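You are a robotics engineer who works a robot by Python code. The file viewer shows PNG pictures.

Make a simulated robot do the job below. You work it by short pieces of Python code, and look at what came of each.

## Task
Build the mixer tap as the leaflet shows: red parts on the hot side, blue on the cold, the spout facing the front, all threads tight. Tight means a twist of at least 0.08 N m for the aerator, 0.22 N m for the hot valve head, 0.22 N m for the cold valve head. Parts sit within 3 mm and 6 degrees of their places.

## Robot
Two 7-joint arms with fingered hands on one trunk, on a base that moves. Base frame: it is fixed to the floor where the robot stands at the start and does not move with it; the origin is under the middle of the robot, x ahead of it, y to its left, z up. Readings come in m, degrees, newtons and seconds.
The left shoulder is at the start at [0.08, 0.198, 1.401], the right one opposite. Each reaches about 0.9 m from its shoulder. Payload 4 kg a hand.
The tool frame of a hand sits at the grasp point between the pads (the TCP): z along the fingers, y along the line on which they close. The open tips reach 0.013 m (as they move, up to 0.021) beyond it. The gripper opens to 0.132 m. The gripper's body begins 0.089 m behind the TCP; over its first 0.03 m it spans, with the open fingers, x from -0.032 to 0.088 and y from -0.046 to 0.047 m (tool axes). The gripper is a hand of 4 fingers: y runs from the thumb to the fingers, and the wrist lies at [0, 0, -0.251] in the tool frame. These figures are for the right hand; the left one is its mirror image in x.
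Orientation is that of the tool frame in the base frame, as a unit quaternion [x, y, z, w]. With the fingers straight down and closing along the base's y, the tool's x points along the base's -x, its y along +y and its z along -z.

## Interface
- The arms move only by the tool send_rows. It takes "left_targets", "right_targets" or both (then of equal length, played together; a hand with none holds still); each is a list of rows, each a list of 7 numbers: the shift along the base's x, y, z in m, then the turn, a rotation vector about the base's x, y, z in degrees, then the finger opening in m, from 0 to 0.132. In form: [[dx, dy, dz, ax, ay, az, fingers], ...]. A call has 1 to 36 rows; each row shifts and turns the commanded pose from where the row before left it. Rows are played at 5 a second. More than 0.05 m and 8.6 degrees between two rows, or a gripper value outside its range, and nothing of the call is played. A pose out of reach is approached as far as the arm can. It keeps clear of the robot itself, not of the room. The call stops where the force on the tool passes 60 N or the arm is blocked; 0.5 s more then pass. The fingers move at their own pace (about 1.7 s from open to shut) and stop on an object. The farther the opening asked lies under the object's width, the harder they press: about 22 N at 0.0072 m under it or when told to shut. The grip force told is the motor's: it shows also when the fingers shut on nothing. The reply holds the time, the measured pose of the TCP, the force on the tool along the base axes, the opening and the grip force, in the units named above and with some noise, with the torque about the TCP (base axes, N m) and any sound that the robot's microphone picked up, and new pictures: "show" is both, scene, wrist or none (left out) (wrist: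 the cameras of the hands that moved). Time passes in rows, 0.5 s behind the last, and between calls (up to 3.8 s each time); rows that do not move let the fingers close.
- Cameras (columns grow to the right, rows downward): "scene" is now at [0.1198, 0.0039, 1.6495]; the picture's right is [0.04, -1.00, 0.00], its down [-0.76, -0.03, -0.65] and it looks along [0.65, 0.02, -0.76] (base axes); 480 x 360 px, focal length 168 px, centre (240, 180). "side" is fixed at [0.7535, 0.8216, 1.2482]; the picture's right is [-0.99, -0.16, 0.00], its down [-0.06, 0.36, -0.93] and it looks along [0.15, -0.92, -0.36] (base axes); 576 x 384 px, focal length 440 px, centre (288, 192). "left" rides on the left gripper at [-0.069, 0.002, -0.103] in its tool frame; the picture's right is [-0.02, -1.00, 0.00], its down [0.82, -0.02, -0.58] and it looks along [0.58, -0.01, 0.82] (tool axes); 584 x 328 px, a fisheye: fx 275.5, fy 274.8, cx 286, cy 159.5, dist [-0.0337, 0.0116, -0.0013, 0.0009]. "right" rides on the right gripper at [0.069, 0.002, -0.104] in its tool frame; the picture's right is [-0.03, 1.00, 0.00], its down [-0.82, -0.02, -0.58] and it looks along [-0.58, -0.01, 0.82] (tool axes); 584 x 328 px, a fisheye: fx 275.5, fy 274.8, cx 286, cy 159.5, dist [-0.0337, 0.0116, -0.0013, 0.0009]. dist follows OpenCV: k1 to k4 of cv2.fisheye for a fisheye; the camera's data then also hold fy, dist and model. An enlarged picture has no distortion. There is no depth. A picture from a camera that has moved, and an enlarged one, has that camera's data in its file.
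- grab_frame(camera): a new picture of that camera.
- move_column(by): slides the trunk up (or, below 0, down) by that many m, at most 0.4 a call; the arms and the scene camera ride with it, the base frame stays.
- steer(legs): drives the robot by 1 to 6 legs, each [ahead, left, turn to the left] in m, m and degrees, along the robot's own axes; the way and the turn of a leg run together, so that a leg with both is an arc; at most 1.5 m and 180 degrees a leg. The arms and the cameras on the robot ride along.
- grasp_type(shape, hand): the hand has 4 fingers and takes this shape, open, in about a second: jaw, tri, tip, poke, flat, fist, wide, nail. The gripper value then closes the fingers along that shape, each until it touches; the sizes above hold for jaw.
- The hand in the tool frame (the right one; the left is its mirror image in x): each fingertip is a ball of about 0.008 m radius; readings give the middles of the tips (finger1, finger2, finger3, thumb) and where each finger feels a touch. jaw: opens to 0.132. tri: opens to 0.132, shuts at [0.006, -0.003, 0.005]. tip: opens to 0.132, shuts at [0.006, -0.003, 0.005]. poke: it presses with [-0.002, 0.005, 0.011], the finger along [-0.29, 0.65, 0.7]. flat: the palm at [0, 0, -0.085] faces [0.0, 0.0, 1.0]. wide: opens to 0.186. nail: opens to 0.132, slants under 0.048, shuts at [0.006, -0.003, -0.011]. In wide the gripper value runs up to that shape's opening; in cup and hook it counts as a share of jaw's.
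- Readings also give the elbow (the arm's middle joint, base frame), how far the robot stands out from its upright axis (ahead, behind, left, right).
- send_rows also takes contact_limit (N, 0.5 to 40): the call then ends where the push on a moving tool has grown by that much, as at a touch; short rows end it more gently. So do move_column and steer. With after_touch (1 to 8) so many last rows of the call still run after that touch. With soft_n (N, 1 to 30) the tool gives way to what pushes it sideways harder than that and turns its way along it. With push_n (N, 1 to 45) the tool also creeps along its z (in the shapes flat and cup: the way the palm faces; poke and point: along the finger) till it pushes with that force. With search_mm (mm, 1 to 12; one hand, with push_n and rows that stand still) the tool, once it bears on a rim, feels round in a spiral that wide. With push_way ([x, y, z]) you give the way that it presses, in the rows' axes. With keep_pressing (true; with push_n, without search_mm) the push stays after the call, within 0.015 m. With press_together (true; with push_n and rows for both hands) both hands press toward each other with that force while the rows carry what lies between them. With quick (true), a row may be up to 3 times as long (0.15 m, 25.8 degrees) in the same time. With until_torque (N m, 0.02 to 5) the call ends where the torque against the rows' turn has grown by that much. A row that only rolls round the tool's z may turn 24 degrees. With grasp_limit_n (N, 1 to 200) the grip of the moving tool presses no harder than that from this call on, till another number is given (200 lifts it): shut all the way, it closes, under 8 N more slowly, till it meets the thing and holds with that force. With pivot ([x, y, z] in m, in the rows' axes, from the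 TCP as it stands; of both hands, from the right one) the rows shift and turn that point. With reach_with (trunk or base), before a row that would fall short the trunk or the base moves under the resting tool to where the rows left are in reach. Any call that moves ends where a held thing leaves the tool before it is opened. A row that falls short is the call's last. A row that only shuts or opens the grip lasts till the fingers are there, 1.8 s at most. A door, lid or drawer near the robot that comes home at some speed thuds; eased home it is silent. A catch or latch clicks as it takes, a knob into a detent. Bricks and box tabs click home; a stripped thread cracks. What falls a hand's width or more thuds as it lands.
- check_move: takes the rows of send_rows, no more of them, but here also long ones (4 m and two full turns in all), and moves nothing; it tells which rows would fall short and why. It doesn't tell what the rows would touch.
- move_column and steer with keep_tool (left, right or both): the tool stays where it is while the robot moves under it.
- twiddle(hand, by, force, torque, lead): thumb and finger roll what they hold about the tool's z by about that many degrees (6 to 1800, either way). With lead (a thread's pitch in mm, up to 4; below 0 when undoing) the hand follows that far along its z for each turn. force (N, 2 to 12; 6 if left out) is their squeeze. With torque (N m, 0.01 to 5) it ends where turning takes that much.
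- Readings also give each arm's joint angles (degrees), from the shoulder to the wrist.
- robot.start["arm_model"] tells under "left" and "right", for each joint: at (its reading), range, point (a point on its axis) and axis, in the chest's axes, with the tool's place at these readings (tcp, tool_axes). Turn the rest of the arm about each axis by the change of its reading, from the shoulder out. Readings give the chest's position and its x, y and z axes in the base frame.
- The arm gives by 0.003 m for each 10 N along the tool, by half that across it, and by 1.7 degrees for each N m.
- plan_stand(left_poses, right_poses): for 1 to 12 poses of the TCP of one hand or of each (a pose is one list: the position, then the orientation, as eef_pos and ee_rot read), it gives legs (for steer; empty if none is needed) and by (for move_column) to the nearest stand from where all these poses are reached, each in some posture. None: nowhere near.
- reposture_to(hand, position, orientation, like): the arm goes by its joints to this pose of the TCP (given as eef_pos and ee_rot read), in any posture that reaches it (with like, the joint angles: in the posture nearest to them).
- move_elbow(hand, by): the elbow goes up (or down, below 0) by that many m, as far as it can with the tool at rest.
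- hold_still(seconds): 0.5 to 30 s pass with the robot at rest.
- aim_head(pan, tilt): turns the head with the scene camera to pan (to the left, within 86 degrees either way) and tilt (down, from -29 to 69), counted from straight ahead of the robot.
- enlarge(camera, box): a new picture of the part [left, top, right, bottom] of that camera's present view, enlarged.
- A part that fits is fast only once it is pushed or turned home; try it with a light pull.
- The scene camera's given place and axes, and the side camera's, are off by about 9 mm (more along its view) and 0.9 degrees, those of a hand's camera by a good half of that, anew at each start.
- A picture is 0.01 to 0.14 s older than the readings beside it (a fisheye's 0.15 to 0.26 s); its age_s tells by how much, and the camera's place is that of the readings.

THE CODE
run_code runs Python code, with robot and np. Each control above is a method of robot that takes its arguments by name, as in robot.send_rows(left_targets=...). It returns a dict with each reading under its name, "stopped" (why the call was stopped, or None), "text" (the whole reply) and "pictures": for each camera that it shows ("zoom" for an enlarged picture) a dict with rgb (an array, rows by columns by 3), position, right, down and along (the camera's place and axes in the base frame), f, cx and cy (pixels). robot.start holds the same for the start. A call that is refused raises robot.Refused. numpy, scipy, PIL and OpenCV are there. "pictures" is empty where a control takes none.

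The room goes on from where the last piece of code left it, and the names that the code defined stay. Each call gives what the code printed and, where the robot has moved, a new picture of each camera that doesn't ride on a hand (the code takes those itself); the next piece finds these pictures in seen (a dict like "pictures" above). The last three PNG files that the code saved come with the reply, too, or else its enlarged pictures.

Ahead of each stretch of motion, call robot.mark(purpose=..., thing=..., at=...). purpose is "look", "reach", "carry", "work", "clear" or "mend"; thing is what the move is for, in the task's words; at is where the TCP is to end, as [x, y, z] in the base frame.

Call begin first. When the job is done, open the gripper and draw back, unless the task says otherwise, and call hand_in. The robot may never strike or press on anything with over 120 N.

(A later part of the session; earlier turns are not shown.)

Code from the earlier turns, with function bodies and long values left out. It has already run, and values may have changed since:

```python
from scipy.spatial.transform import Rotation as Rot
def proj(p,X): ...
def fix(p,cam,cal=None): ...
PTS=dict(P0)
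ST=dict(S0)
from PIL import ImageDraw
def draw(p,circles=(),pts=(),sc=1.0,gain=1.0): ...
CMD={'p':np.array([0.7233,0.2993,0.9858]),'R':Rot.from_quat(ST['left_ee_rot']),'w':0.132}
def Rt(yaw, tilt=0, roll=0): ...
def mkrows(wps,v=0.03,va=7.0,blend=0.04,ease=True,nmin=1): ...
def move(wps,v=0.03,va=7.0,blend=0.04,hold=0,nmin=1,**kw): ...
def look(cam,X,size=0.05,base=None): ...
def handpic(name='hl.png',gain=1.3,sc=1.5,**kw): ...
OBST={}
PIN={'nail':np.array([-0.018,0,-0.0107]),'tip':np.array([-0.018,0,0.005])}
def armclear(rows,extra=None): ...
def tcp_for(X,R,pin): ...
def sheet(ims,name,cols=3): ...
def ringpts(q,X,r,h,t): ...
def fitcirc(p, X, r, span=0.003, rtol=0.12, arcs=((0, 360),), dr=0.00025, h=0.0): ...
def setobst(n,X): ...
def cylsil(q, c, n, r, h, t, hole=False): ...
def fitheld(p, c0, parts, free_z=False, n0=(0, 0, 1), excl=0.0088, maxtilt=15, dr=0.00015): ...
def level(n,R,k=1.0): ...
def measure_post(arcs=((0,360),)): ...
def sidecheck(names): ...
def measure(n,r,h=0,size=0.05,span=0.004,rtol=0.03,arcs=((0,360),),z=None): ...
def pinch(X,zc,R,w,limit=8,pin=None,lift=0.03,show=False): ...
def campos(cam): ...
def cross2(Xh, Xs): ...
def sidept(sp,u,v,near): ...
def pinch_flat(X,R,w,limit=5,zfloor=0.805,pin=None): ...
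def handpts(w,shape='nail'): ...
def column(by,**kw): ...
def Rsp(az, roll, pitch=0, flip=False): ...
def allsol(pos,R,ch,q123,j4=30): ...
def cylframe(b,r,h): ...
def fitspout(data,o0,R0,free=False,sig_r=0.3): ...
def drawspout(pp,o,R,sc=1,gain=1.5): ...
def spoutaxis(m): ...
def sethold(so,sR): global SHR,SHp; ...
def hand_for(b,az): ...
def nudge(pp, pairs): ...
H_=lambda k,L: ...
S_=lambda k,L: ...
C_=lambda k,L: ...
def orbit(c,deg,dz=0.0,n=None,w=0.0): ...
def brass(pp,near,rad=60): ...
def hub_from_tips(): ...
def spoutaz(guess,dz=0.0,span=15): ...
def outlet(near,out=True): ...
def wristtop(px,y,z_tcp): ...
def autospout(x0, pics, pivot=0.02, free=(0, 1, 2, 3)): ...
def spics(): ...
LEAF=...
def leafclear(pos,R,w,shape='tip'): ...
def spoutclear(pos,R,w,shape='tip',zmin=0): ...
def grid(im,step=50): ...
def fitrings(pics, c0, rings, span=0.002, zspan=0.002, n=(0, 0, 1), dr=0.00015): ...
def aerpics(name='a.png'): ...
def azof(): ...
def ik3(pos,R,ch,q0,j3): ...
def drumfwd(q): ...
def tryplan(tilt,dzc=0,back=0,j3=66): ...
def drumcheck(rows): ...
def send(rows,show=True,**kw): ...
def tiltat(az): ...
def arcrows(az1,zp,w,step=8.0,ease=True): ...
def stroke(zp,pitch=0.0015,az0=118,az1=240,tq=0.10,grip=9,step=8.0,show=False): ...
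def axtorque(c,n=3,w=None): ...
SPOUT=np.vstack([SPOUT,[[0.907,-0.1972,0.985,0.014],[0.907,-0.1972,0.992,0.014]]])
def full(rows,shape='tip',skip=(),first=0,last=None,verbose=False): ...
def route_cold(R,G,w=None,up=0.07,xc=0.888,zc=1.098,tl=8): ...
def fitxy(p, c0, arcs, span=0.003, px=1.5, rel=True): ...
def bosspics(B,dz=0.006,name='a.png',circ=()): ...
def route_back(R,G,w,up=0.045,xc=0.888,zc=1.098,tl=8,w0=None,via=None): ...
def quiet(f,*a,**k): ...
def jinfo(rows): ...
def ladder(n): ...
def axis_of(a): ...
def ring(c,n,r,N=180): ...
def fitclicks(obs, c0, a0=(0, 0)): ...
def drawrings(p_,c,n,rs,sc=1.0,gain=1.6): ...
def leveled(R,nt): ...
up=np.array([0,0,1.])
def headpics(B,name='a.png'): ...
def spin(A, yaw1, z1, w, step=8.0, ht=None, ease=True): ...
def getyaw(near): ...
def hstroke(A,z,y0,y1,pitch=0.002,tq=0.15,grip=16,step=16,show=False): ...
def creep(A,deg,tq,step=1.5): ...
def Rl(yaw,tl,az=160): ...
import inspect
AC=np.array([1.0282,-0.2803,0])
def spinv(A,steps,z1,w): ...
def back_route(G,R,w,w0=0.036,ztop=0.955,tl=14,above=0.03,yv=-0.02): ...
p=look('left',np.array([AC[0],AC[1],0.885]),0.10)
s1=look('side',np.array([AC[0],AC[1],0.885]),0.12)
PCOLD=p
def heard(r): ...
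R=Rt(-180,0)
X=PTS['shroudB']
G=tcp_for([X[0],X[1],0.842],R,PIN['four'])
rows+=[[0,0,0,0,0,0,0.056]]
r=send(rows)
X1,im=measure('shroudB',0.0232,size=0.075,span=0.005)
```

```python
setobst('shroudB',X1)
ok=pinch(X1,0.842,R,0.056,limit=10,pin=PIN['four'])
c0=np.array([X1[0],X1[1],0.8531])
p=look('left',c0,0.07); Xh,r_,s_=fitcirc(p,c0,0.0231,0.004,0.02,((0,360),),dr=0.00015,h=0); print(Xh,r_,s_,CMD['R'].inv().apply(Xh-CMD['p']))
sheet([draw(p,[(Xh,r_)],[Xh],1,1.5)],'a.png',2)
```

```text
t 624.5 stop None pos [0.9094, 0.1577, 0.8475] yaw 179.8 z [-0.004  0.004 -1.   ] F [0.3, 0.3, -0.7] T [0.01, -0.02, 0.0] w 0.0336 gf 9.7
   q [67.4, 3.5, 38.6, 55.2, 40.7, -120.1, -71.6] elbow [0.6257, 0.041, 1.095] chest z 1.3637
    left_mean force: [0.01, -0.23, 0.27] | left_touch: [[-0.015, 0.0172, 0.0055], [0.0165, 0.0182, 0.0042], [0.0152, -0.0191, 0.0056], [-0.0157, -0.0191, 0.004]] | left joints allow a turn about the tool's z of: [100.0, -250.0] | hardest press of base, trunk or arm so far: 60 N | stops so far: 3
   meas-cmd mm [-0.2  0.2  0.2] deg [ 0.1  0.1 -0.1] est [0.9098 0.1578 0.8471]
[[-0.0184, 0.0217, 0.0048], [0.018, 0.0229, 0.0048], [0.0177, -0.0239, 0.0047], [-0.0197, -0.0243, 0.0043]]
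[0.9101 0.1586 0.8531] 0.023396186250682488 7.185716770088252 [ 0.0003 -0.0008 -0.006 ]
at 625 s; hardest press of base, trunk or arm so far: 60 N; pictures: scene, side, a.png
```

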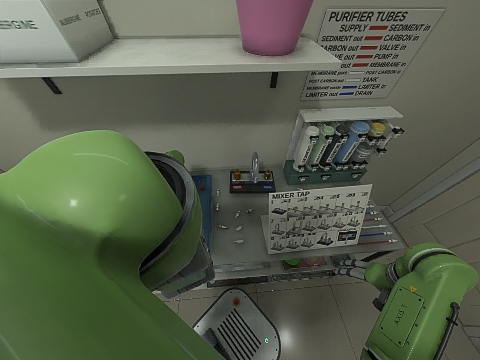

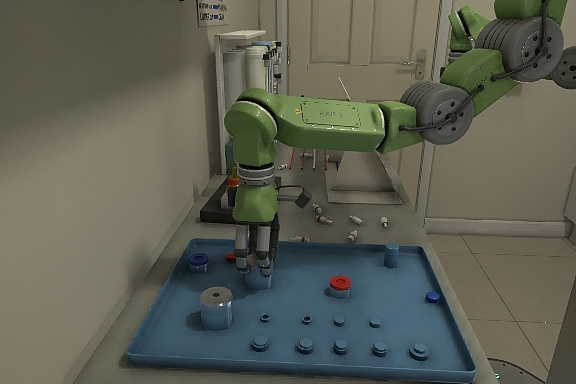

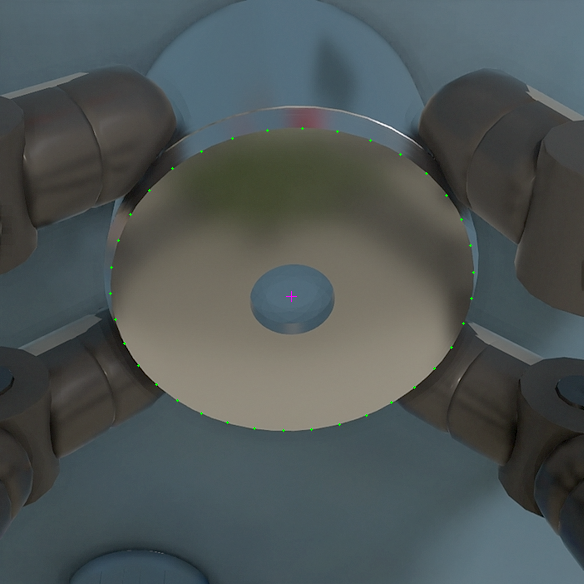

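```python
HT=CMD['R'].inv().apply(Xh-CMD['p']); print(HT)
def heldclear(rows,HT,r,h,skip=(),first=0,last=0,verbose=False):
    # clearance of a held cylinder (top centre HT in the tool frame, radius r, height h along the tool's z)
    t=np.radians(np.arange(0,360,15)); L=np.concatenate([np.c_[r*np.cos(t),r*np.sin(t),np.full(len(t),z)] for z in np.linspace(0,h,4)]+[np.c_[0.5*r*np.cos(t),0.5*r*np.sin(t),np.full(len(t),h)],[[0,0,h]]])+HT
    p,R=CMD['p'].copy(),CMD['R']; out=[]
    for i,row in enumerate(rows):
        for k in range(3):
            p=p+np.array(row[:3])/3; R=Rot.from_rotvec(np.radians(row[3:6])/3)*R
            if i<first or i>=len(rows)+last: continue
            X=R.apply(L)+p; res=[((np.linalg.norm(X[:,None]-SPOUT[:,:3],axis=2)-SPOUT[:,3]).min(),'spout',i),(np.linalg.norm(X[:,None]-LEAF,axis=2).min(),'leaf',i)]
            for n,cs in OBST.items():
                if n in skip: continue
                cs=np.array(cs); dr=np.hypot(X[:,None,0]-cs[:,0],X[:,None,1]-cs[:,1])-cs[:,2]; dz=X[:,None,2]-cs[:,3]
                res.append((np.where((dr<0)&(dz<0),np.maximum(dr,dz),np.hypot(np.maximum(dr,0),np.maximum(dz,0))).min(),n,i))
            out+=res
    best={}
    for d,n,i in out:
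        if n not in best or d<best[n][0]: best[n]=(d,i)
    print('held:',[(n,round(d*1000),i) for n,(d,i) in sorted(best.items(),key=lambda a:a[1][0])[:5]])
R=Rt(-180,0); AH=np.array([1.0256,-0.1104,0])
G=tcp_for([AH[0],AH[1],0.9275+0.012+0.048],R,HT); print(G)
p0=CMD['p']
wps=[(p0+[0.002,-0.003,0.05],R,0.0),(np.array([0.985,-0.02,0.99]),R),(G+[-0.003,0.01,0.012],R),(G,R)]
rows=mkrows(wps,v=0.03,blend=0.025); T=full([r_[:6]+[0.034] for r_ in rows],skip=('shroudB',)); jinfo(rows); heldclear(rows,HT,0.0245,0.048,skip=('shroudB',))
```

```text
[ 0.0003 -0.0008 -0.006 ]
[ 1.0253 -0.1112  0.9815]
rows 14 | hand: obst 47 (tap_hot,13) spout 16 leaf 201 | arm: spout 116 leaf 152 shelf 122 | trunk: back 109 drum 122 elbow 246 | reach 558 | q [  35   24   46   35   49 -133  -31]
   jmin [  35    1   40   35   42 -142  -70] jmax [  67   24   59   56   55 -123  -31]
held: [('tap_hot', 12, 13), ('spout', 49, 13), ('capR', 59, 1), ('shroudA', 73, 0), ('stubA', 74, 0)]
at 625 s; hardest press of base, trunk or arm so far: 60 N; pictures: none, as the robot has not moved
```

```python
robot.mark(purpose='carry',thing='shroud (hot side)',at=[float(AH[0]),float(AH[1]),0.904])
r=send(rows+[[0,0,0,0,0,0,0.0]]); getyaw(-180); OB_shB=OBST.pop('shroudB')
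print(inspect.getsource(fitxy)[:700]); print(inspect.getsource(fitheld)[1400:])
def shroudpics(A,name='a.png'):
    c0=CMD['p']+CMD['R'].apply(HT); n=-CMD['R'].apply([0,0,1])
    p=look('left',c0,0.07); Xh,r_,s_=fitcirc(p,c0,0.0232,0.003,0.02,((0,360),),dr=0.00015,h=0); print('top',Xh,r_,s_,'tool',CMD['R'].inv().apply(Xh-CMD['p']))
    B=np.array([A[0],A[1],0.8785]); p2=look('left',B+[-0.01,0,0],0.07)
    s1=look('side',B+[0,0,0.065],0.17)
    im1=draw(p,[(Xh,r_)],[Xh],1,1.5)
    im2=drawrings(p2,B,up,[(0.0202,0),(0.0202,-0.0147),(0.0143,0.0255)]); 
    q=fix(p2,p2['cam']); D=ImageDraw.Draw(im2)
    for u,v in proj(q,ring(Xh-n*0.048,n,0.0245,90)): D.ellipse([u-1,v-1,u+1,v+1],fill=(255,0,255))
    im3=drawrings(s1,B,up,[(0.0202,0),(0.0143,0.0255),(0.0044,0.049)],1.9); q=fix(s1,s1['cam']); D=ImageDraw.Draw(im3)
    for hh,rr in((0,0.0232),(0.048,0.0245)):
        for u,v in proj(q,ring(Xh-n*hh,n,rr,48))*1.9: D.ellipse([u-1,v-1,u+1,v+1],fill=(255,0,255))
    sheet([im1,im2,im3],name,2); return Xh,p,p2,s1
Xh,p,p2,s1=shroudpics(AH)
```

```text
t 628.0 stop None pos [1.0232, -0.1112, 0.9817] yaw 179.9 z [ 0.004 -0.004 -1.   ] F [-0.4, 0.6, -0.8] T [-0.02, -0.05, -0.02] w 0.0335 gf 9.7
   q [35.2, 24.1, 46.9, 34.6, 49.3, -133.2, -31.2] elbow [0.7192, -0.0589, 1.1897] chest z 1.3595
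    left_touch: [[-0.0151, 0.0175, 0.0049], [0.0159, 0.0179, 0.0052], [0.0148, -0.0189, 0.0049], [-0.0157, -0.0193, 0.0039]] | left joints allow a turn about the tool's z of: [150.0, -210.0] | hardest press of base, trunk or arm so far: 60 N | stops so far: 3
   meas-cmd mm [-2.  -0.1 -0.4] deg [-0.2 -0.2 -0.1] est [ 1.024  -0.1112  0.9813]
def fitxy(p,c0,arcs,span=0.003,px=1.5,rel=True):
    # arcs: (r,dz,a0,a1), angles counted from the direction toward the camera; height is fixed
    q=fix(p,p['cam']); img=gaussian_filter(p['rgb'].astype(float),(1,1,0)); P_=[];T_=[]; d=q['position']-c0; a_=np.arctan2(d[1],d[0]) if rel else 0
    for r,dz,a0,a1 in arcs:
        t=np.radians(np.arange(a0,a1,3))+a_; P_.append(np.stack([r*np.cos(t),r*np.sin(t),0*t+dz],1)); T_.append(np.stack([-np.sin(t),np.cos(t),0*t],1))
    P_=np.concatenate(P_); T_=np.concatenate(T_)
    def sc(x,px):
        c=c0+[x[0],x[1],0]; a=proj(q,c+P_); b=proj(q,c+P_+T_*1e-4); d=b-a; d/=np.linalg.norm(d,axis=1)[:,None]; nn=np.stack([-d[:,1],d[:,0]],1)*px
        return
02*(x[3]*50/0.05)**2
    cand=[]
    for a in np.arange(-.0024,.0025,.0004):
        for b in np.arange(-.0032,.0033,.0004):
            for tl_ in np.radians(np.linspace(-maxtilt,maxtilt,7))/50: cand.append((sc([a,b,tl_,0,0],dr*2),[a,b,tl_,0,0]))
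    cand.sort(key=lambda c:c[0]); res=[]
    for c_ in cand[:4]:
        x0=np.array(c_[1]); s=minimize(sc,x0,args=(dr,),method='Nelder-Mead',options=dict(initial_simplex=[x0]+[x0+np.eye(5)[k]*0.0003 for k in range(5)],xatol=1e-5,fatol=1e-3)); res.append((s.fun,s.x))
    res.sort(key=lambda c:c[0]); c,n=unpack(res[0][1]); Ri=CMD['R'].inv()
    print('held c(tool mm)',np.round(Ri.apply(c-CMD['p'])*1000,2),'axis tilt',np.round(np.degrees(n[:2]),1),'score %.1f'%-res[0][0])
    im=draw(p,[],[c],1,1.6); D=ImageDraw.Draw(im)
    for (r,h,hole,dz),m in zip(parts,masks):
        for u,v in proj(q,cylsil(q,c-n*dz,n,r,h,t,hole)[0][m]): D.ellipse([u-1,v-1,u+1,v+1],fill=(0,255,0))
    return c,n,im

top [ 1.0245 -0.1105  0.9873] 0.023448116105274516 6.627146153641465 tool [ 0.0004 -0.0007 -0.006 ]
at 628 s; hardest press of base, trunk or arm so far: 60 N; pictures: scene, side, a.png
```

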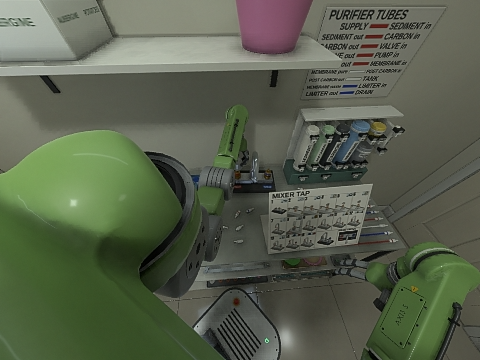

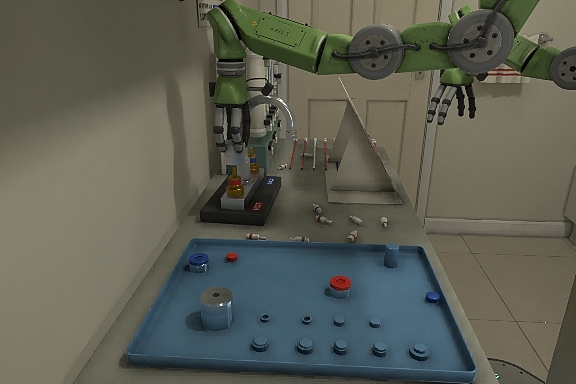

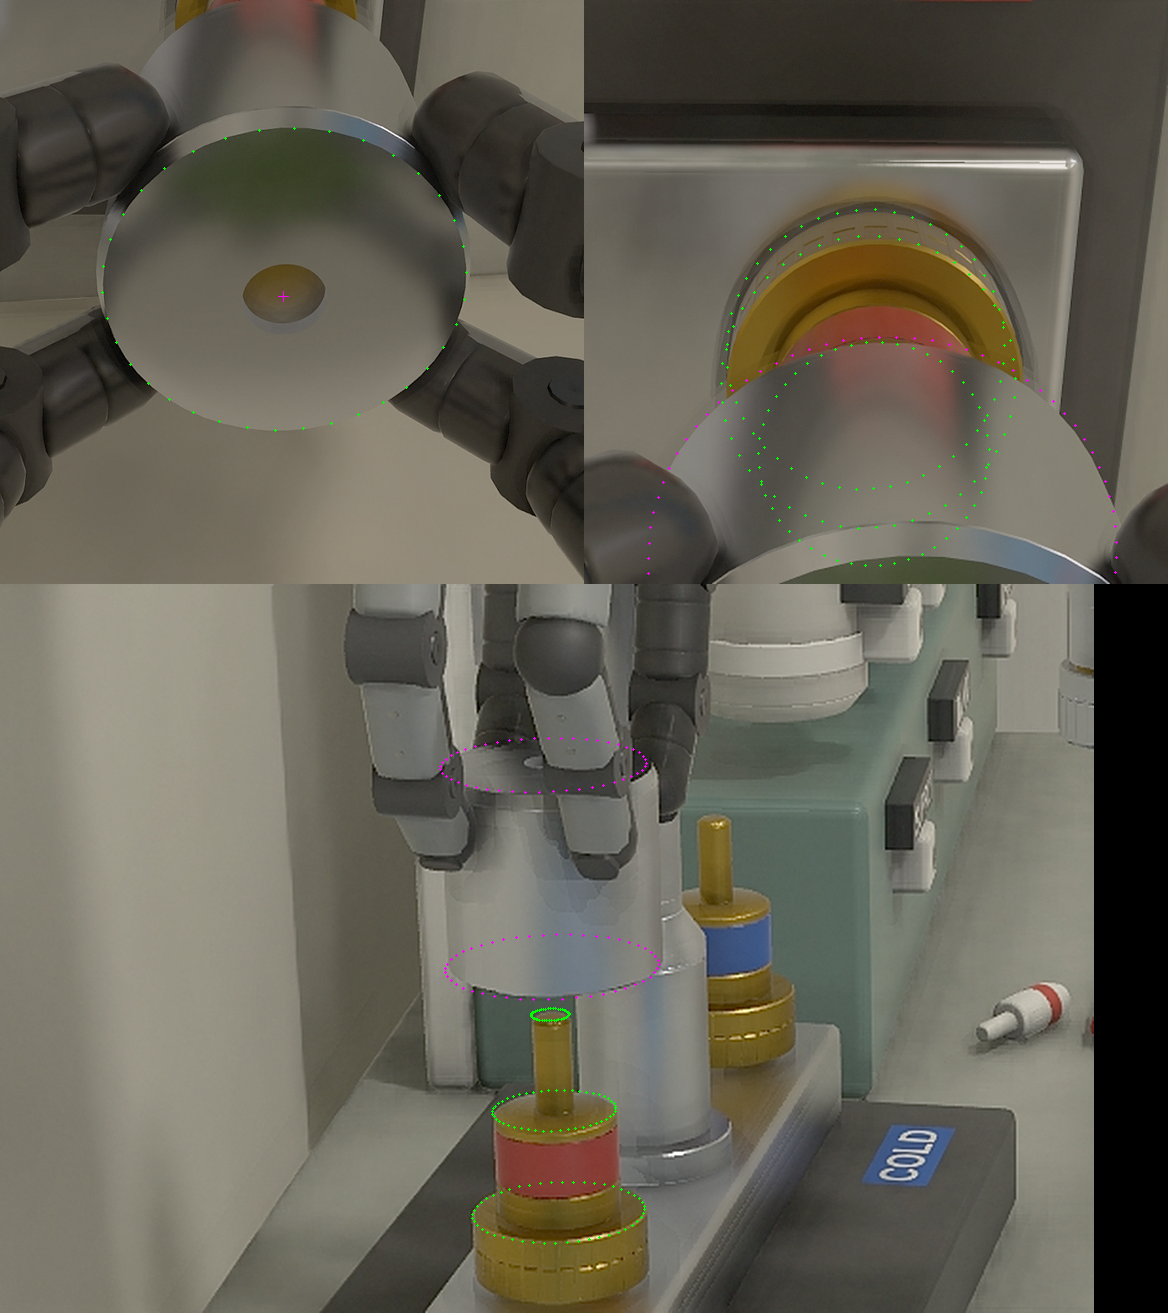

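```python
A=np.array([1.0258,-0.1103]); HT=CMD['R'].inv().apply(Xh-CMD['p'])
G=tcp_for([A[0],A[1],0.9365],R,HT)
r=move([(np.array([G[0],G[1],0.965]),R,0.0),(G,R)],v=0.012,blend=0.008,show=False); print(CMD['p'],ST['left_eef_pos'],ST['left_force'])
G=tcp_for([A[0],A[1],0.8617+0.048-0.002],R,HT)
r=move([(G,R,0.0)],v=0.003,contact_limit=2.5); print(heard(r))
Xh,p,p2,s1=shroudpics(AH)
```

```text
[ 1.0263 -0.1114  0.9304] [1.028, -0.1122, 0.9302] [-0.4, 0.7, -0.7]
t 632.5 stop None pos [1.0256, -0.1118, 0.904] yaw -179.8 z [ 0.    -0.004 -1.   ] F [0.6, 0.1, 1.1] T [0.03, 0.01, -0.02] w 0.0335 gf 9.4
   q [35.2, 26.4, 34.3, 35.4, 40.0, -118.1, -40.0] elbow [0.7185, -0.0599, 1.1621] chest z 1.3595
    left_touch: [[-0.0146, 0.0187, 0.0048], [0.0154, 0.0181, 0.0049], [0.0163, -0.0191, 0.0054], [-0.0152, -0.019, 0.004]] | left joints allow a turn about the tool's z of: [130.0, -220.0] | hardest press of base, trunk or arm so far: 60 N | stops so far: 3
   meas-cmd mm [ 0.5 -0.7  1.6] deg [-0.2 -0.1  0.3] est [ 1.0255 -0.1112  0.9022]
[]
top [ 1.0259 -0.1106  0.9082] 0.023416152335127446 7.397123529344103 tool [ 0.0004 -0.0006 -0.006 ]
at 632 s; hardest press of base, trunk or arm so far: 60 N; pictures: scene, side, a.png
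```

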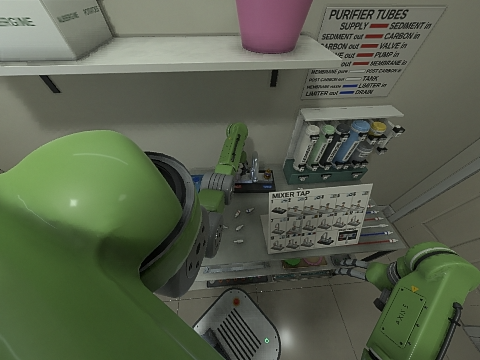

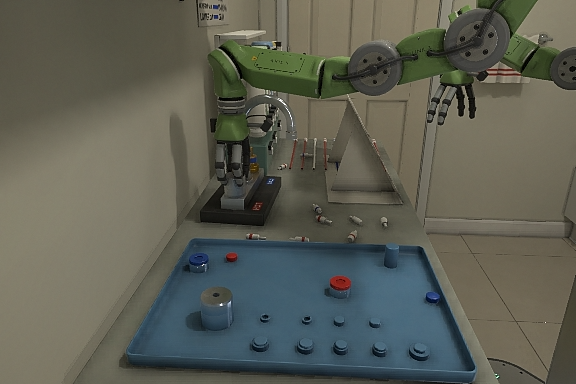

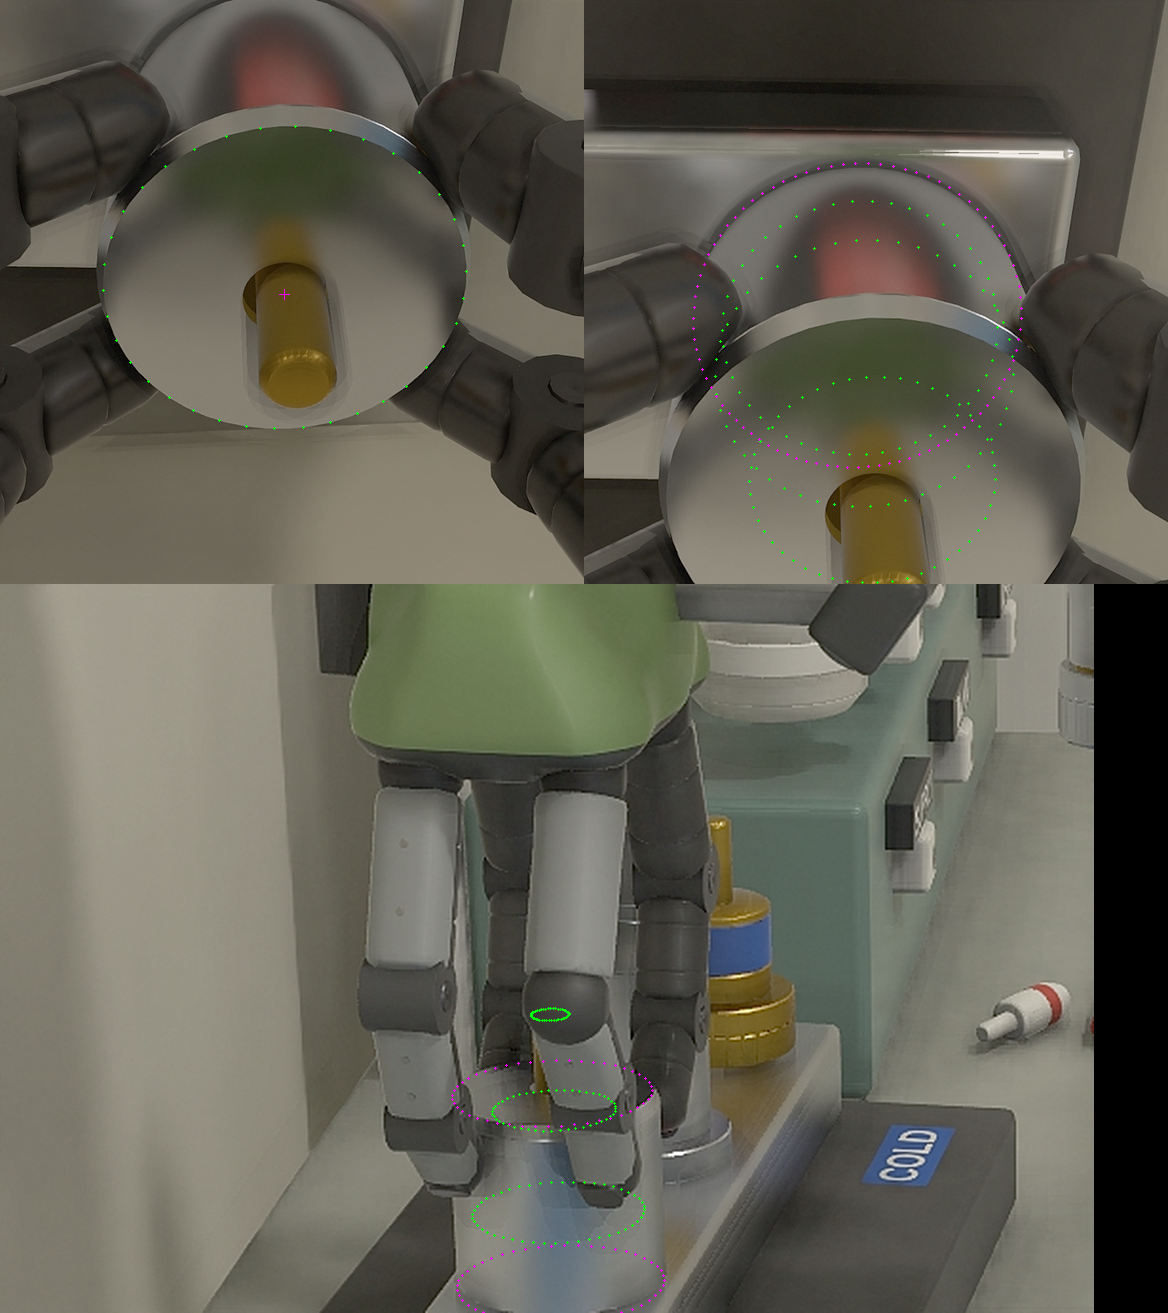

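```python
robot.mark(purpose='work',thing='shroud (hot side)',at=[float(CMD['p'][0]),float(CMD['p'][1]),0.902])
r=send([[0,0.0002,-0.001,0,0,0,0.0]]*3,contact_limit=6); print(heard(r))
s1=look('side',np.array([AH[0],AH[1],0.875]),0.08); p=look('left',np.array([AH[0]-0.02,AH[1],0.865]),0.05)
sheet([draw(s1,[],[],1.6,1.6),draw(p,[],[],1.05,1.6)],'a.png',2)
```

```text
t 633.3 stop None pos [1.0257, -0.1115, 0.9035] yaw -179.8 z [ 0.002 -0.004 -1.   ] F [-1.9, -1.4, 5.3] T [0.0, 0.06, 0.04] w 0.0336 gf 10.3
   q [35.3, 26.6, 34.0, 35.4, 39.9, -117.8, -40.2] elbow [0.7185, -0.0599, 1.1621] chest z 1.3599
    left_touch: [[-0.0158, 0.0177, 0.0043], [0.0157, 0.0175, 0.0053], [0.0164, -0.0191, 0.0053], [-0.0167, -0.0195, 0.0047]] | left joints allow a turn about the tool's z of: [130.0, -220.0] | hardest press of base, trunk or arm so far: 60 N | stops so far: 3
   meas-cmd mm [ 0.5 -0.9  3.9] deg [-0.1 -0.1  0.1] est [ 1.026  -0.1115  0.9031]
[]
at 633 s; hardest press of base, trunk or arm so far: 60 N; pictures: scene, side, a.png
```

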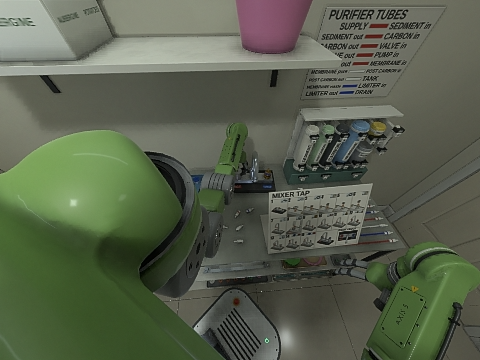

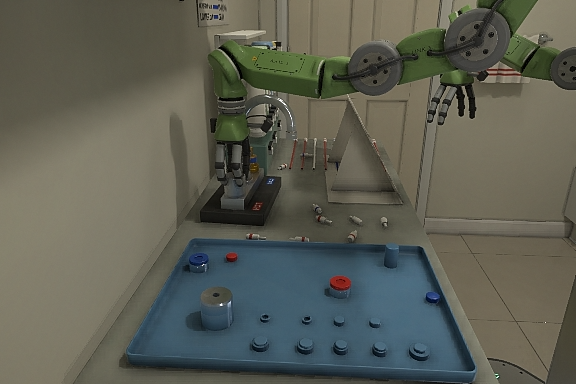

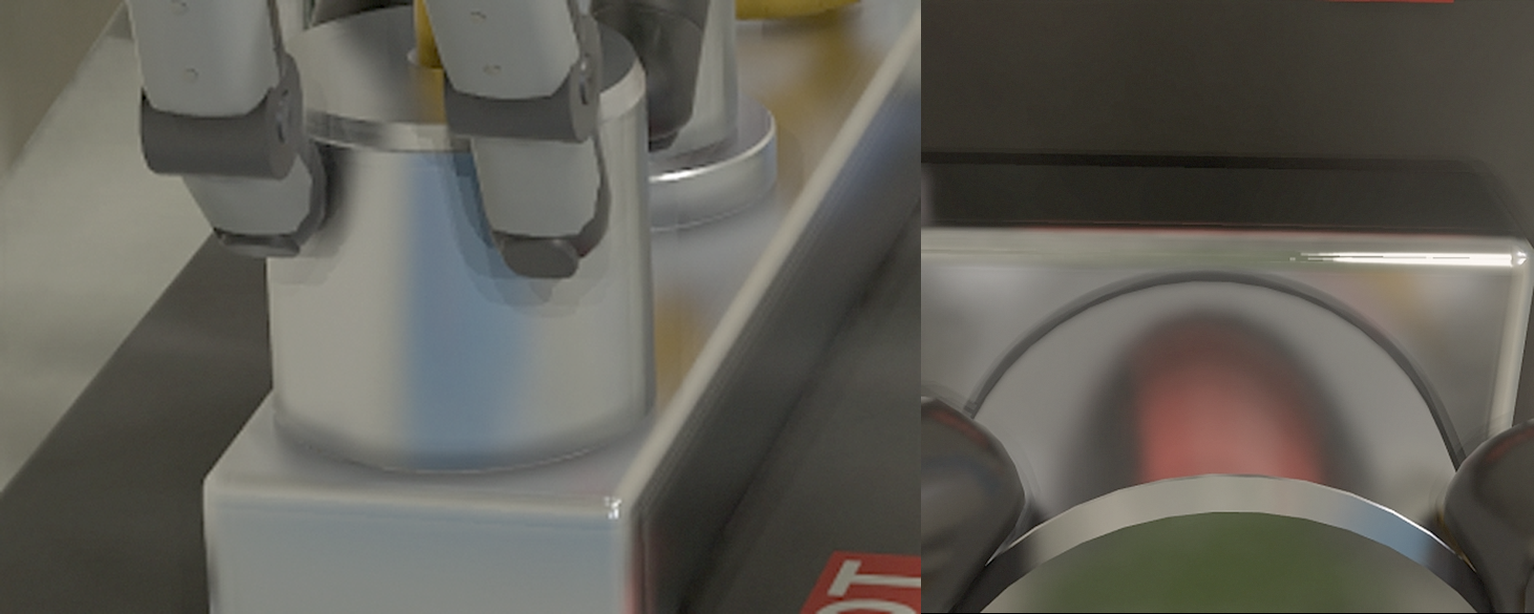

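```python
OBST['tap_hot']=[(AH[0],AH[1],0.0245,0.9097),(AH[0],AH[1],0.0044,0.9275)]
robot.mark(purpose='clear',thing='shroud (hot side)',at=[float(AH[0]),float(AH[1]),0.955])
r=send([[0,0,0.0028,0,0,0,0.0],[0,0,0,0,0,0,0.046]],show=False); print(ST['left_force'],ST['left_gripper_width'],CMD['p'],ST['left_eef_pos'])
X=PTS['shroudA']; R=Rt(-180,0); G=tcp_for([X[0],X[1],0.842],R,PIN['four']); p0=CMD['p']
wps=[(np.array([p0[0],p0[1]+0.002,0.962]),R,0.046),(np.array([1.0,0.0,0.965]),R,0.056),(G+[0.005,-0.03,0.06],R),(G+[0,0,0.033],R)]
rows=mkrows(wps,v=0.036,blend=0.02)+[[0,0,0,0,0,0,0.056]]; T=full(rows,skip=('body',)); jinfo(rows)
print(np.round(T[:6,:2]))
```

```text
[-0.1, 0.0, -0.5] 0.0467 [ 1.0269 -0.1116  0.902 ] [1.0271, -0.112, 0.9024]
rows 16 | hand: obst 2 (tap_hot,0) spout 14 leaf 201 | arm: spout 74 leaf 137 shelf 148 | trunk: back 125 drum 155 elbow 301 | reach 587 | q [  78   27   27   41   39 -117  -84]
   jmin [  35   12   27   35   39 -137  -84] jmax [  78   27   52   46   52 -117  -35]
[[  2.  14.]
 [ 24.  15.]
 [ 27.  30.]
 [ 26.  62.]
 [ 47.  96.]
 [ 68. 129.]]
at 635 s; hardest press of base, trunk or arm so far: 60 N; pictures: scene, side
```

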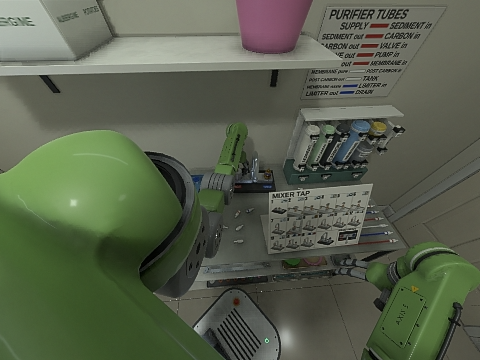

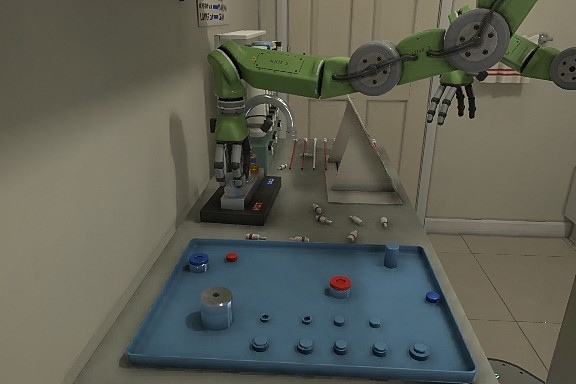

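```python
wps=[(np.array([AH[0]-0.001,AH[1]+0.002,0.962]),R,0.05),(np.array([1.0,0.0,0.965]),R,0.056),(G+[0.005,-0.03,0.06],R),(G+[0,0,0.033],R)]
rows=mkrows(wps,v=0.036,blend=0.02)+[[0,0,0,0,0,0,0.056]]; T=full(rows,skip=('body',))
robot.mark(purpose='reach',thing='second shroud',at=[float(x) for x in G])
r=send(rows); getyaw(-180)
X1,im=measure('shroudA',0.0232,size=0.075,span=0.005)
s1=look('side',np.array([AH[0],AH[1],0.89]),0.12)
sheet([im,draw(s1,[],[],1.3,1.5)],'a.png',2)
```

```text
rows 16 | hand: obst 4 (tap_hot,0) spout 14 leaf 200 | arm: spout 74 leaf 137 shelf 148 | trunk: back 125 drum 155 elbow 301 | reach 587 | q [  78   27   27   41   39 -117  -84]
t 638.4 stop None pos [0.9495, 0.2754, 0.8785] yaw 179.9 z [-0.002  0.006 -1.   ] F [-0.6, -0.3, -0.2] T [0.01, 0.01, 0.0] w 0.0551 gf 0.0
   q [77.2, 28.3, 27.2, 38.9, 38.2, -115.6, -83.9] elbow [0.6858, 0.1136, 1.1456] chest z 1.3574
    left joints allow a turn about the tool's z of: [90.0, -260.0] | hardest press of base, trunk or arm so far: 60 N | stops so far: 3
   meas-cmd mm [-1.2  1.2 -1.6] deg [ 0.4  0.1 -0.1] est [0.9498 0.2752 0.8788]
shroudA [0.95   0.2734 0.8534] [-0.7 -0.9  0. ] r 0.0232 s 5.4
at 638 s; hardest press of base, trunk or arm so far: 60 N; pictures: scene, side, a.png
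```

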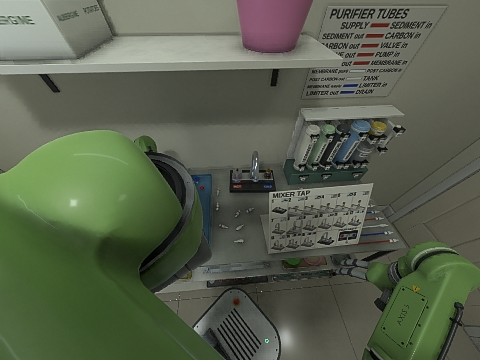

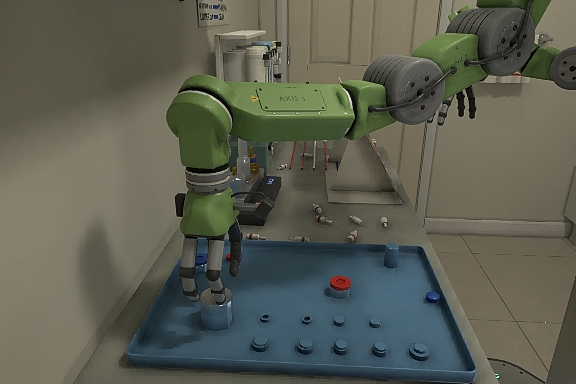

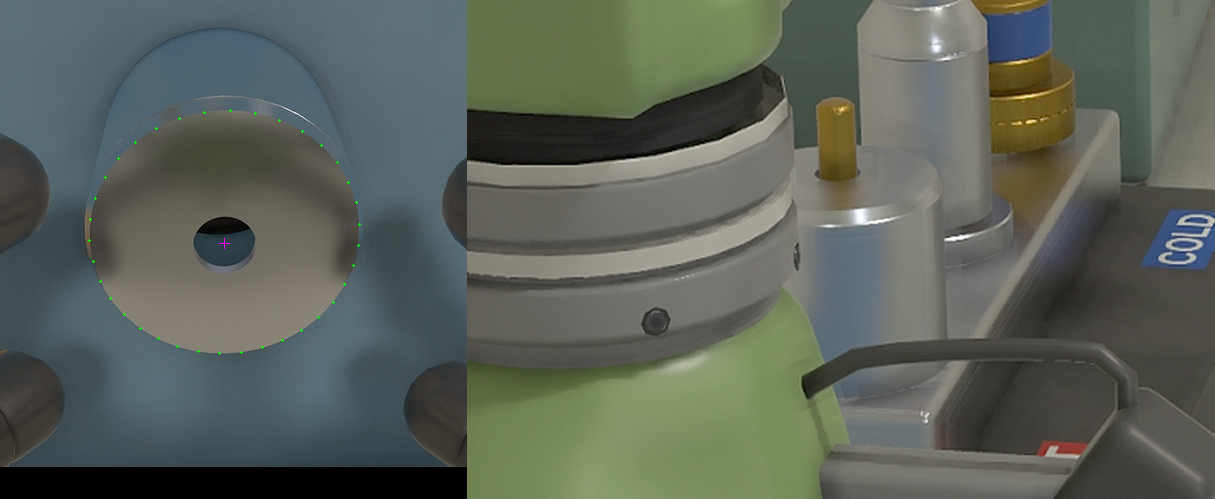

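```python
setobst('shroudA',X1)
ok=pinch(X1,0.842,R,0.056,limit=10,pin=PIN['four'])
c0=np.array([X1[0],X1[1],0.8534])
p=look('left',c0,0.07); Xh,r_,s_=fitcirc(p,c0,0.0232,0.004,0.02,((0,360),),dr=0.00015,h=0); HT=CMD['R'].inv().apply(Xh-CMD['p']); print(Xh,r_,s_,HT)
sheet([draw(p,[(Xh,r_)],[Xh],1,1.5)],'a.png',2)
AC=np.array([1.0283,-0.2803,0])
c,sc_,im=fitxy(PCOLD,np.array([AC[0],AC[1],0.904]),[(0.0143,0,0,360)],0.003); print('cold collar',c,sc_)
R=Rt(-180,0); G=tcp_for([AC[0],AC[1],0.9275+0.012+0.048],R,HT); p0=CMD['p']
def cold_route(G,R,xc=0.878,zc=1.105,tl=15,up=0.05):
    p0=CMD['p']
    return [(p0+[0.0,-0.003,up],CMD['R'],0.0),(np.array([0.905,-0.01,1.02]),Rt(-182,8)),(np.array([xc,-0.11,zc]),Rt(-180,tl)),(np.array([xc+0.009,-0.275,zc]),Rt(-178,tl)),(np.array([0.985,-0.30,1.05]),Rt(-178,9)),(G+[-0.004,-0.003,0.018],R),(G,R)]
for xc,zc in ((0.89,1.099),(0.878,1.105),(0.87,1.105),(0.878,1.115)):
    rows=mkrows(cold_route(G,R,xc,zc),v=0.033,blend=0.03); print(xc,zc); T=full([r_[:6]+[0.034] for r_ in rows],skip=('shroudA',)); jinfo(rows); heldclear(rows,HT,0.0245,0.048,skip=('shroudA',))
```

```text
t 641.9 stop None pos [0.9495, 0.2728, 0.8484] yaw 179.8 z [-0.004 -0.004 -1.   ] F [0.4, 1.1, 0.5] T [0.0, 0.04, 0.01] w 0.032 gf 7.2
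   q [77.2, 30.9, 21.8, 36.6, 35.1, -108.8, -87.4] elbow [0.6897, 0.1141, 1.1419] chest z 1.3574
    left_mean force: [-0.04, 0.06, 0.03] | left_touch: [[-0.0156, 0.0187, 0.0051], [0.0149, 0.0192, 0.0054], [0.0168, -0.0184, 0.0046], [-0.016, -0.0183, 0.0048]] | left joints allow a turn about the tool's z of: [80.0, -260.0] | hardest press of base, trunk or arm so far: 60 N | stops so far: 3
   meas-cmd mm [-0.1 -0.3  0.1] deg [-0.4  0.1 -0.1] est [0.95   0.273  0.8477]
[[-0.0178, 0.024, 0.0054], [0.0181, 0.0237, 0.0057], [0.0188, -0.024, 0.0057], [-0.0195, -0.022, 0.0048]]
[0.9503 0.2725 0.8534] 0.023281824683569805 7.401923238159526 [ 0.0003  0.0005 -0.0057]
cold collar [ 1.0297 -0.2808  0.904 ] 6.704425343054065
0.89 1.099
rows 27 | hand: obst 48 (tap_cold,26) spout 16 leaf 97 | arm: spout 101 leaf 105 shelf 44 | trunk: back 38 drum 41 elbow 184 | reach 601 | q [  19   41   34   24   43 -123  -21]
   jmin [   9  -30   24   24   37 -153  -86] jmax [  77   41   95   63   61 -112    3]
held: [('spout', -4, 17), ('tap_cold', 12, 26), ('stubA', 41, 0), ('stub0', 53, 0), ('wall', 71, 0)]
0.878 1.105
rows 28 | hand: obst 48 (tap_cold,27) spout 16 leaf 88 | arm: spout 99 leaf 100 shelf 44 | trunk: back 33 drum 37 elbow 179 | reach 601 | q [  19   42   31   29   44 -125  -20]
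   jmin [   8  -31   24   28   37 -159  -86] jmax [  77   42   95   67   64 -112    8]
held: [('spout', 7, 18), ('tap_cold', 12, 27), ('stubA', 41, 0), ('stub0', 53, 0), ('wall', 71, 0)]
0.87 1.105
rows 28 | hand: obst 48 (tap_cold,27) spout 16 leaf 81 | arm: spout 98 leaf 97 shelf 45 | trunk: back 30 drum 33 elbow 175 | reach 600 | q [  19   42   29   31   45 -126  -20]
   jmin [   7  -32   24   30   37 -161  -86] jmax [  77   42   95   70   66 -112   10]
held: [('tap_cold', 12, 27), ('spout', 13, 18), ('stubA', 41, 0), ('stub0', 53, 0), ('wall', 71, 0)]
0.878 1.115
rows 28 | hand: obst 48 (tap_cold,27) spout 16 leaf 92 | arm: spout 95 leaf 94 shelf 41 | trunk: back 37 drum 36 elbow 182 | reach 602 | q [  19   43   28   32   45 -126  -20]
   jmin [   8  -31   24   32   37 -163  -86] jmax [  77   43   95   67   69 -112   11]
held: [('tap_cold', 12, 27), ('spout', 15, 18), ('stubA', 41, 0), ('stub0', 53, 0), ('wall', 71, 0)]
at 642 s; hardest press of base, trunk or arm so far: 60 N; pictures: scene, side, a.png
```

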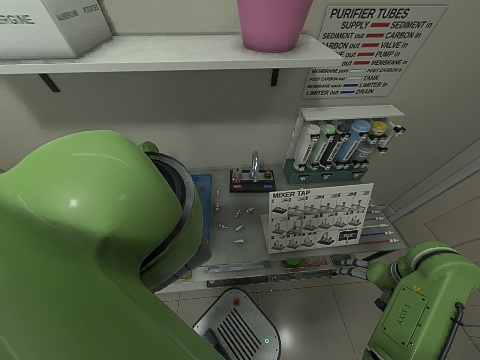

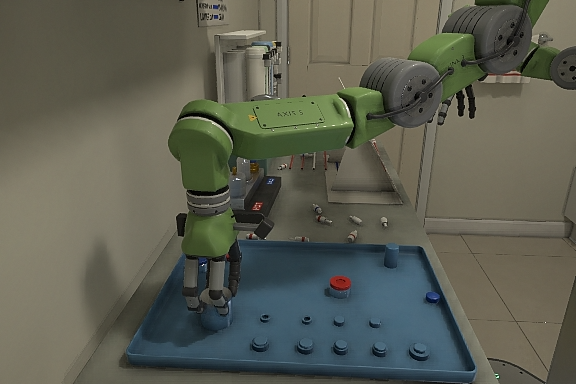

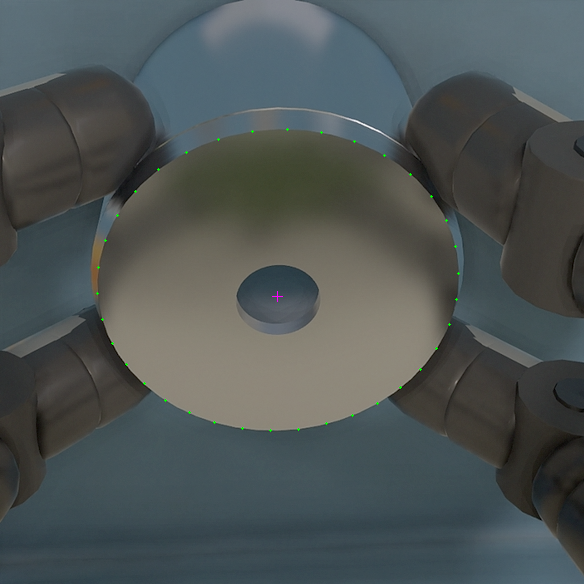

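```python
import io, contextlib
def cold_route(G,R,xc=0.878,zc=1.105,tl=15,up=0.05,y2=-0.29,dx=0.004,y3=-0.305):
    p0=CMD['p']
    return [(p0+[0.0,-0.003,up],CMD['R'],0.0),(np.array([0.905,-0.01,1.02]),Rt(-182,9)),(np.array([xc+0.008,-0.125,zc]),Rt(-180,tl)),(np.array([xc,-0.2,zc+0.004]),Rt(-180,tl)),(np.array([xc+dx,y2,zc]),Rt(-178,tl)),(np.array([0.985,y3,1.05]),Rt(-178,9)),(G+[-0.004,-0.003,0.018],R),(G,R)]
for xc,zc,tl,y2 in ((0.872,1.11,17,-0.285),(0.872,1.12,18,-0.285),(0.865,1.11,17,-0.285),(0.88,1.13,19,-0.28),(0.86,1.10,16,-0.285),(0.885,1.14,21,-0.28)):
    rows=mkrows(cold_route(G,R,xc,zc,tl,y2=y2,dx=0.012),v=0.033,blend=0.03); print(xc,zc,tl); T=full([r_[:6]+[0.034] for r_ in rows],skip=('shroudA',)); jinfo(rows); heldclear(rows,HT,0.0245,0.048,skip=('shroudA',))
```

```text
0.872 1.11 17
rows 28 | hand: obst 48 (tap_cold,27) spout 16 leaf 83 | arm: spout 99 leaf 101 shelf 44 | trunk: back 30 drum 37 elbow 177 | reach 600 | q [  19   41   32   28   44 -125  -20]
   jmin [   6  -32   24   27   37 -158  -86] jmax [  77   41   95   68   61 -112    8]
held: [('tap_cold', 12, 27), ('spout', 19, 18), ('stubA', 41, 0), ('stub0', 53, 0), ('wall', 71, 0)]
0.872 1.12 18
rows 29 | hand: obst 48 (tap_cold,28) spout 16 leaf 88 | arm: spout 98 leaf 98 shelf 41 | trunk: back 33 drum 34 elbow 176 | reach 600 | q [  19   42   30   30   45 -126  -20]
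   jmin [   6  -32   24   30   37 -160  -86] jmax [  77   42   95   69   63 -112   10]
held: [('tap_cold', 12, 28), ('spout', 27, 18), ('stubA', 41, 0), ('stub0', 53, 0), ('wall', 71, 0)]
0.865 1.11 17
rows 29 | hand: obst 48 (tap_cold,28) spout 16 leaf 77 | arm: spout 98 leaf 99 shelf 45 | trunk: back 27 drum 32 elbow 173 | reach 600 | q [  19   42   31   29   45 -126  -20]
   jmin [   5  -33   24   29   37 -159  -86] jmax [  77   42   95   70   62 -112   10]
held: [('tap_cold', 12, 28), ('spout', 24, 18), ('stubA', 41, 0), ('stub0', 53, 0), ('wall', 71, 0)]
0.88 1.13 19
rows 29 | hand: obst 48 (tap_cold,28) spout 16 leaf 100 | arm: spout 97 leaf 98 shelf 38 | trunk: back 37 drum 37 elbow 181 | reach 600 | q [  19   42   30   30   45 -126  -20]
   jmin [   6  -31   24   30   37 -161  -86] jmax [  77   42   95   69   63 -112    9]
held: [('tap_cold', 12, 28), ('spout', 32, 19), ('stubA', 41, 0), ('stub0', 53, 0), ('wall', 71, 0)]
0.86 1.1 16
rows 29 | hand: obst 48 (tap_cold,28) spout 16 leaf 68 | arm: spout 99 leaf 101 shelf 48 | trunk: back 24 drum 31 elbow 168 | reach 600 | q [  19   42   31   28   44 -125  -20]
   jmin [   5  -34   24   28   37 -158  -86] jmax [  77   42   95   70   61 -112    9]
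held: [('tap_cold', 12, 28), ('spout', 20, 18), ('stubA', 41, 0), ('stub0', 53, 0), ('wall', 71, 0)]
0.885 1.14 21
rows 29 | hand: obst 48 (tap_cold,28) spout 16 leaf 109 | arm: spout 98 leaf 100 shelf 35 | trunk: back 38 drum 38 elbow 182 | reach 600 | q [  19   41   31   29   45 -126  -20]
   jmin [   6  -30   24   29   37 -159  -86] jmax [  77   41   95   69   61 -112    8]
held: [('tap_cold', 12, 28), ('spout', 39, 18), ('stubA', 41, 0), ('stub0', 53, 0), ('wall', 71, 0)]
at 642 s; hardest press of base, trunk or arm so far: 60 N; pictures: none, as the robot has not moved
```

```python
AC=np.array([1.0288,-0.2805,0]); G=tcp_for([AC[0],AC[1],0.9275+0.012+0.048],R,HT)
rows=mkrows(cold_route(G,R,0.884,1.13,21,y2=-0.28,dx=0.012),v=0.033,blend=0.03)+[[0,0,0,0,0,0,0.0]]; T=full([r_[:6]+[0.034] for r_ in rows],skip=('shroudA',)); jinfo(rows); heldclear(rows,HT,0.0245,0.048,skip=('shroudA',))
robot.mark(purpose='carry',thing='shroud (cold side)',at=[float(AC[0]),float(AC[1]),0.904])
r=send(rows); getyaw(-180); print(heard(r)); OB_shA=OBST.pop('shroudA')
Xh,p,p2,s1=shroudpics(AC)
```

```text
rows 30 | hand: obst 48 (tap_cold,28) spout 16 leaf 103 | arm: spout 100 leaf 104 shelf 39 | trunk: back 34 drum 38 elbow 180 | reach 600 | q [  19   41   33   26   44 -124  -21]
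   jmin [   6  -31   24   26   37 -155  -86] jmax [  77   41   95   70   60 -112    5]
held: [('tap_cold', 12, 28), ('spout', 31, 18), ('stubA', 41, 0), ('stub0', 53, 0), ('wall', 71, 0)]
t 648.2 stop None pos [1.0272, -0.2807, 0.9817] yaw 179.9 z [ 0.002  0.004 -1.   ] F [-0.2, 1.2, 0.5] T [-0.03, -0.01, 0.04] w 0.0313 gf 7.1
   q [19.1, 45.8, 31.4, 19.1, 39.8, -118.5, -24.1] elbow [0.7468, -0.145, 1.2396] chest z 1.3572
    left_touch: [[-0.0162, 0.0182, 0.0048], [0.0161, 0.0187, 0.0053], [0.0158, -0.019, 0.0045], [-0.0164, -0.0176, 0.0053]] | left joints allow a turn about the tool's z of: [150.0, -200.0] | hardest press of base, trunk or arm so far: 60 N | stops so far: 3
   meas-cmd mm [-0.7 -0.3  0.1] deg [ 0.2 -0.1 -0. ] est [ 1.0279 -0.2803  0.9819]
[]
top [ 1.0284 -0.2806  0.9876] 0.02332375015058093 6.526253500159353 tool [ 0.0004  0.0003 -0.0057]
at 648 s; hardest press of base, trunk or arm so far: 60 N; pictures: scene, side, a.png
```

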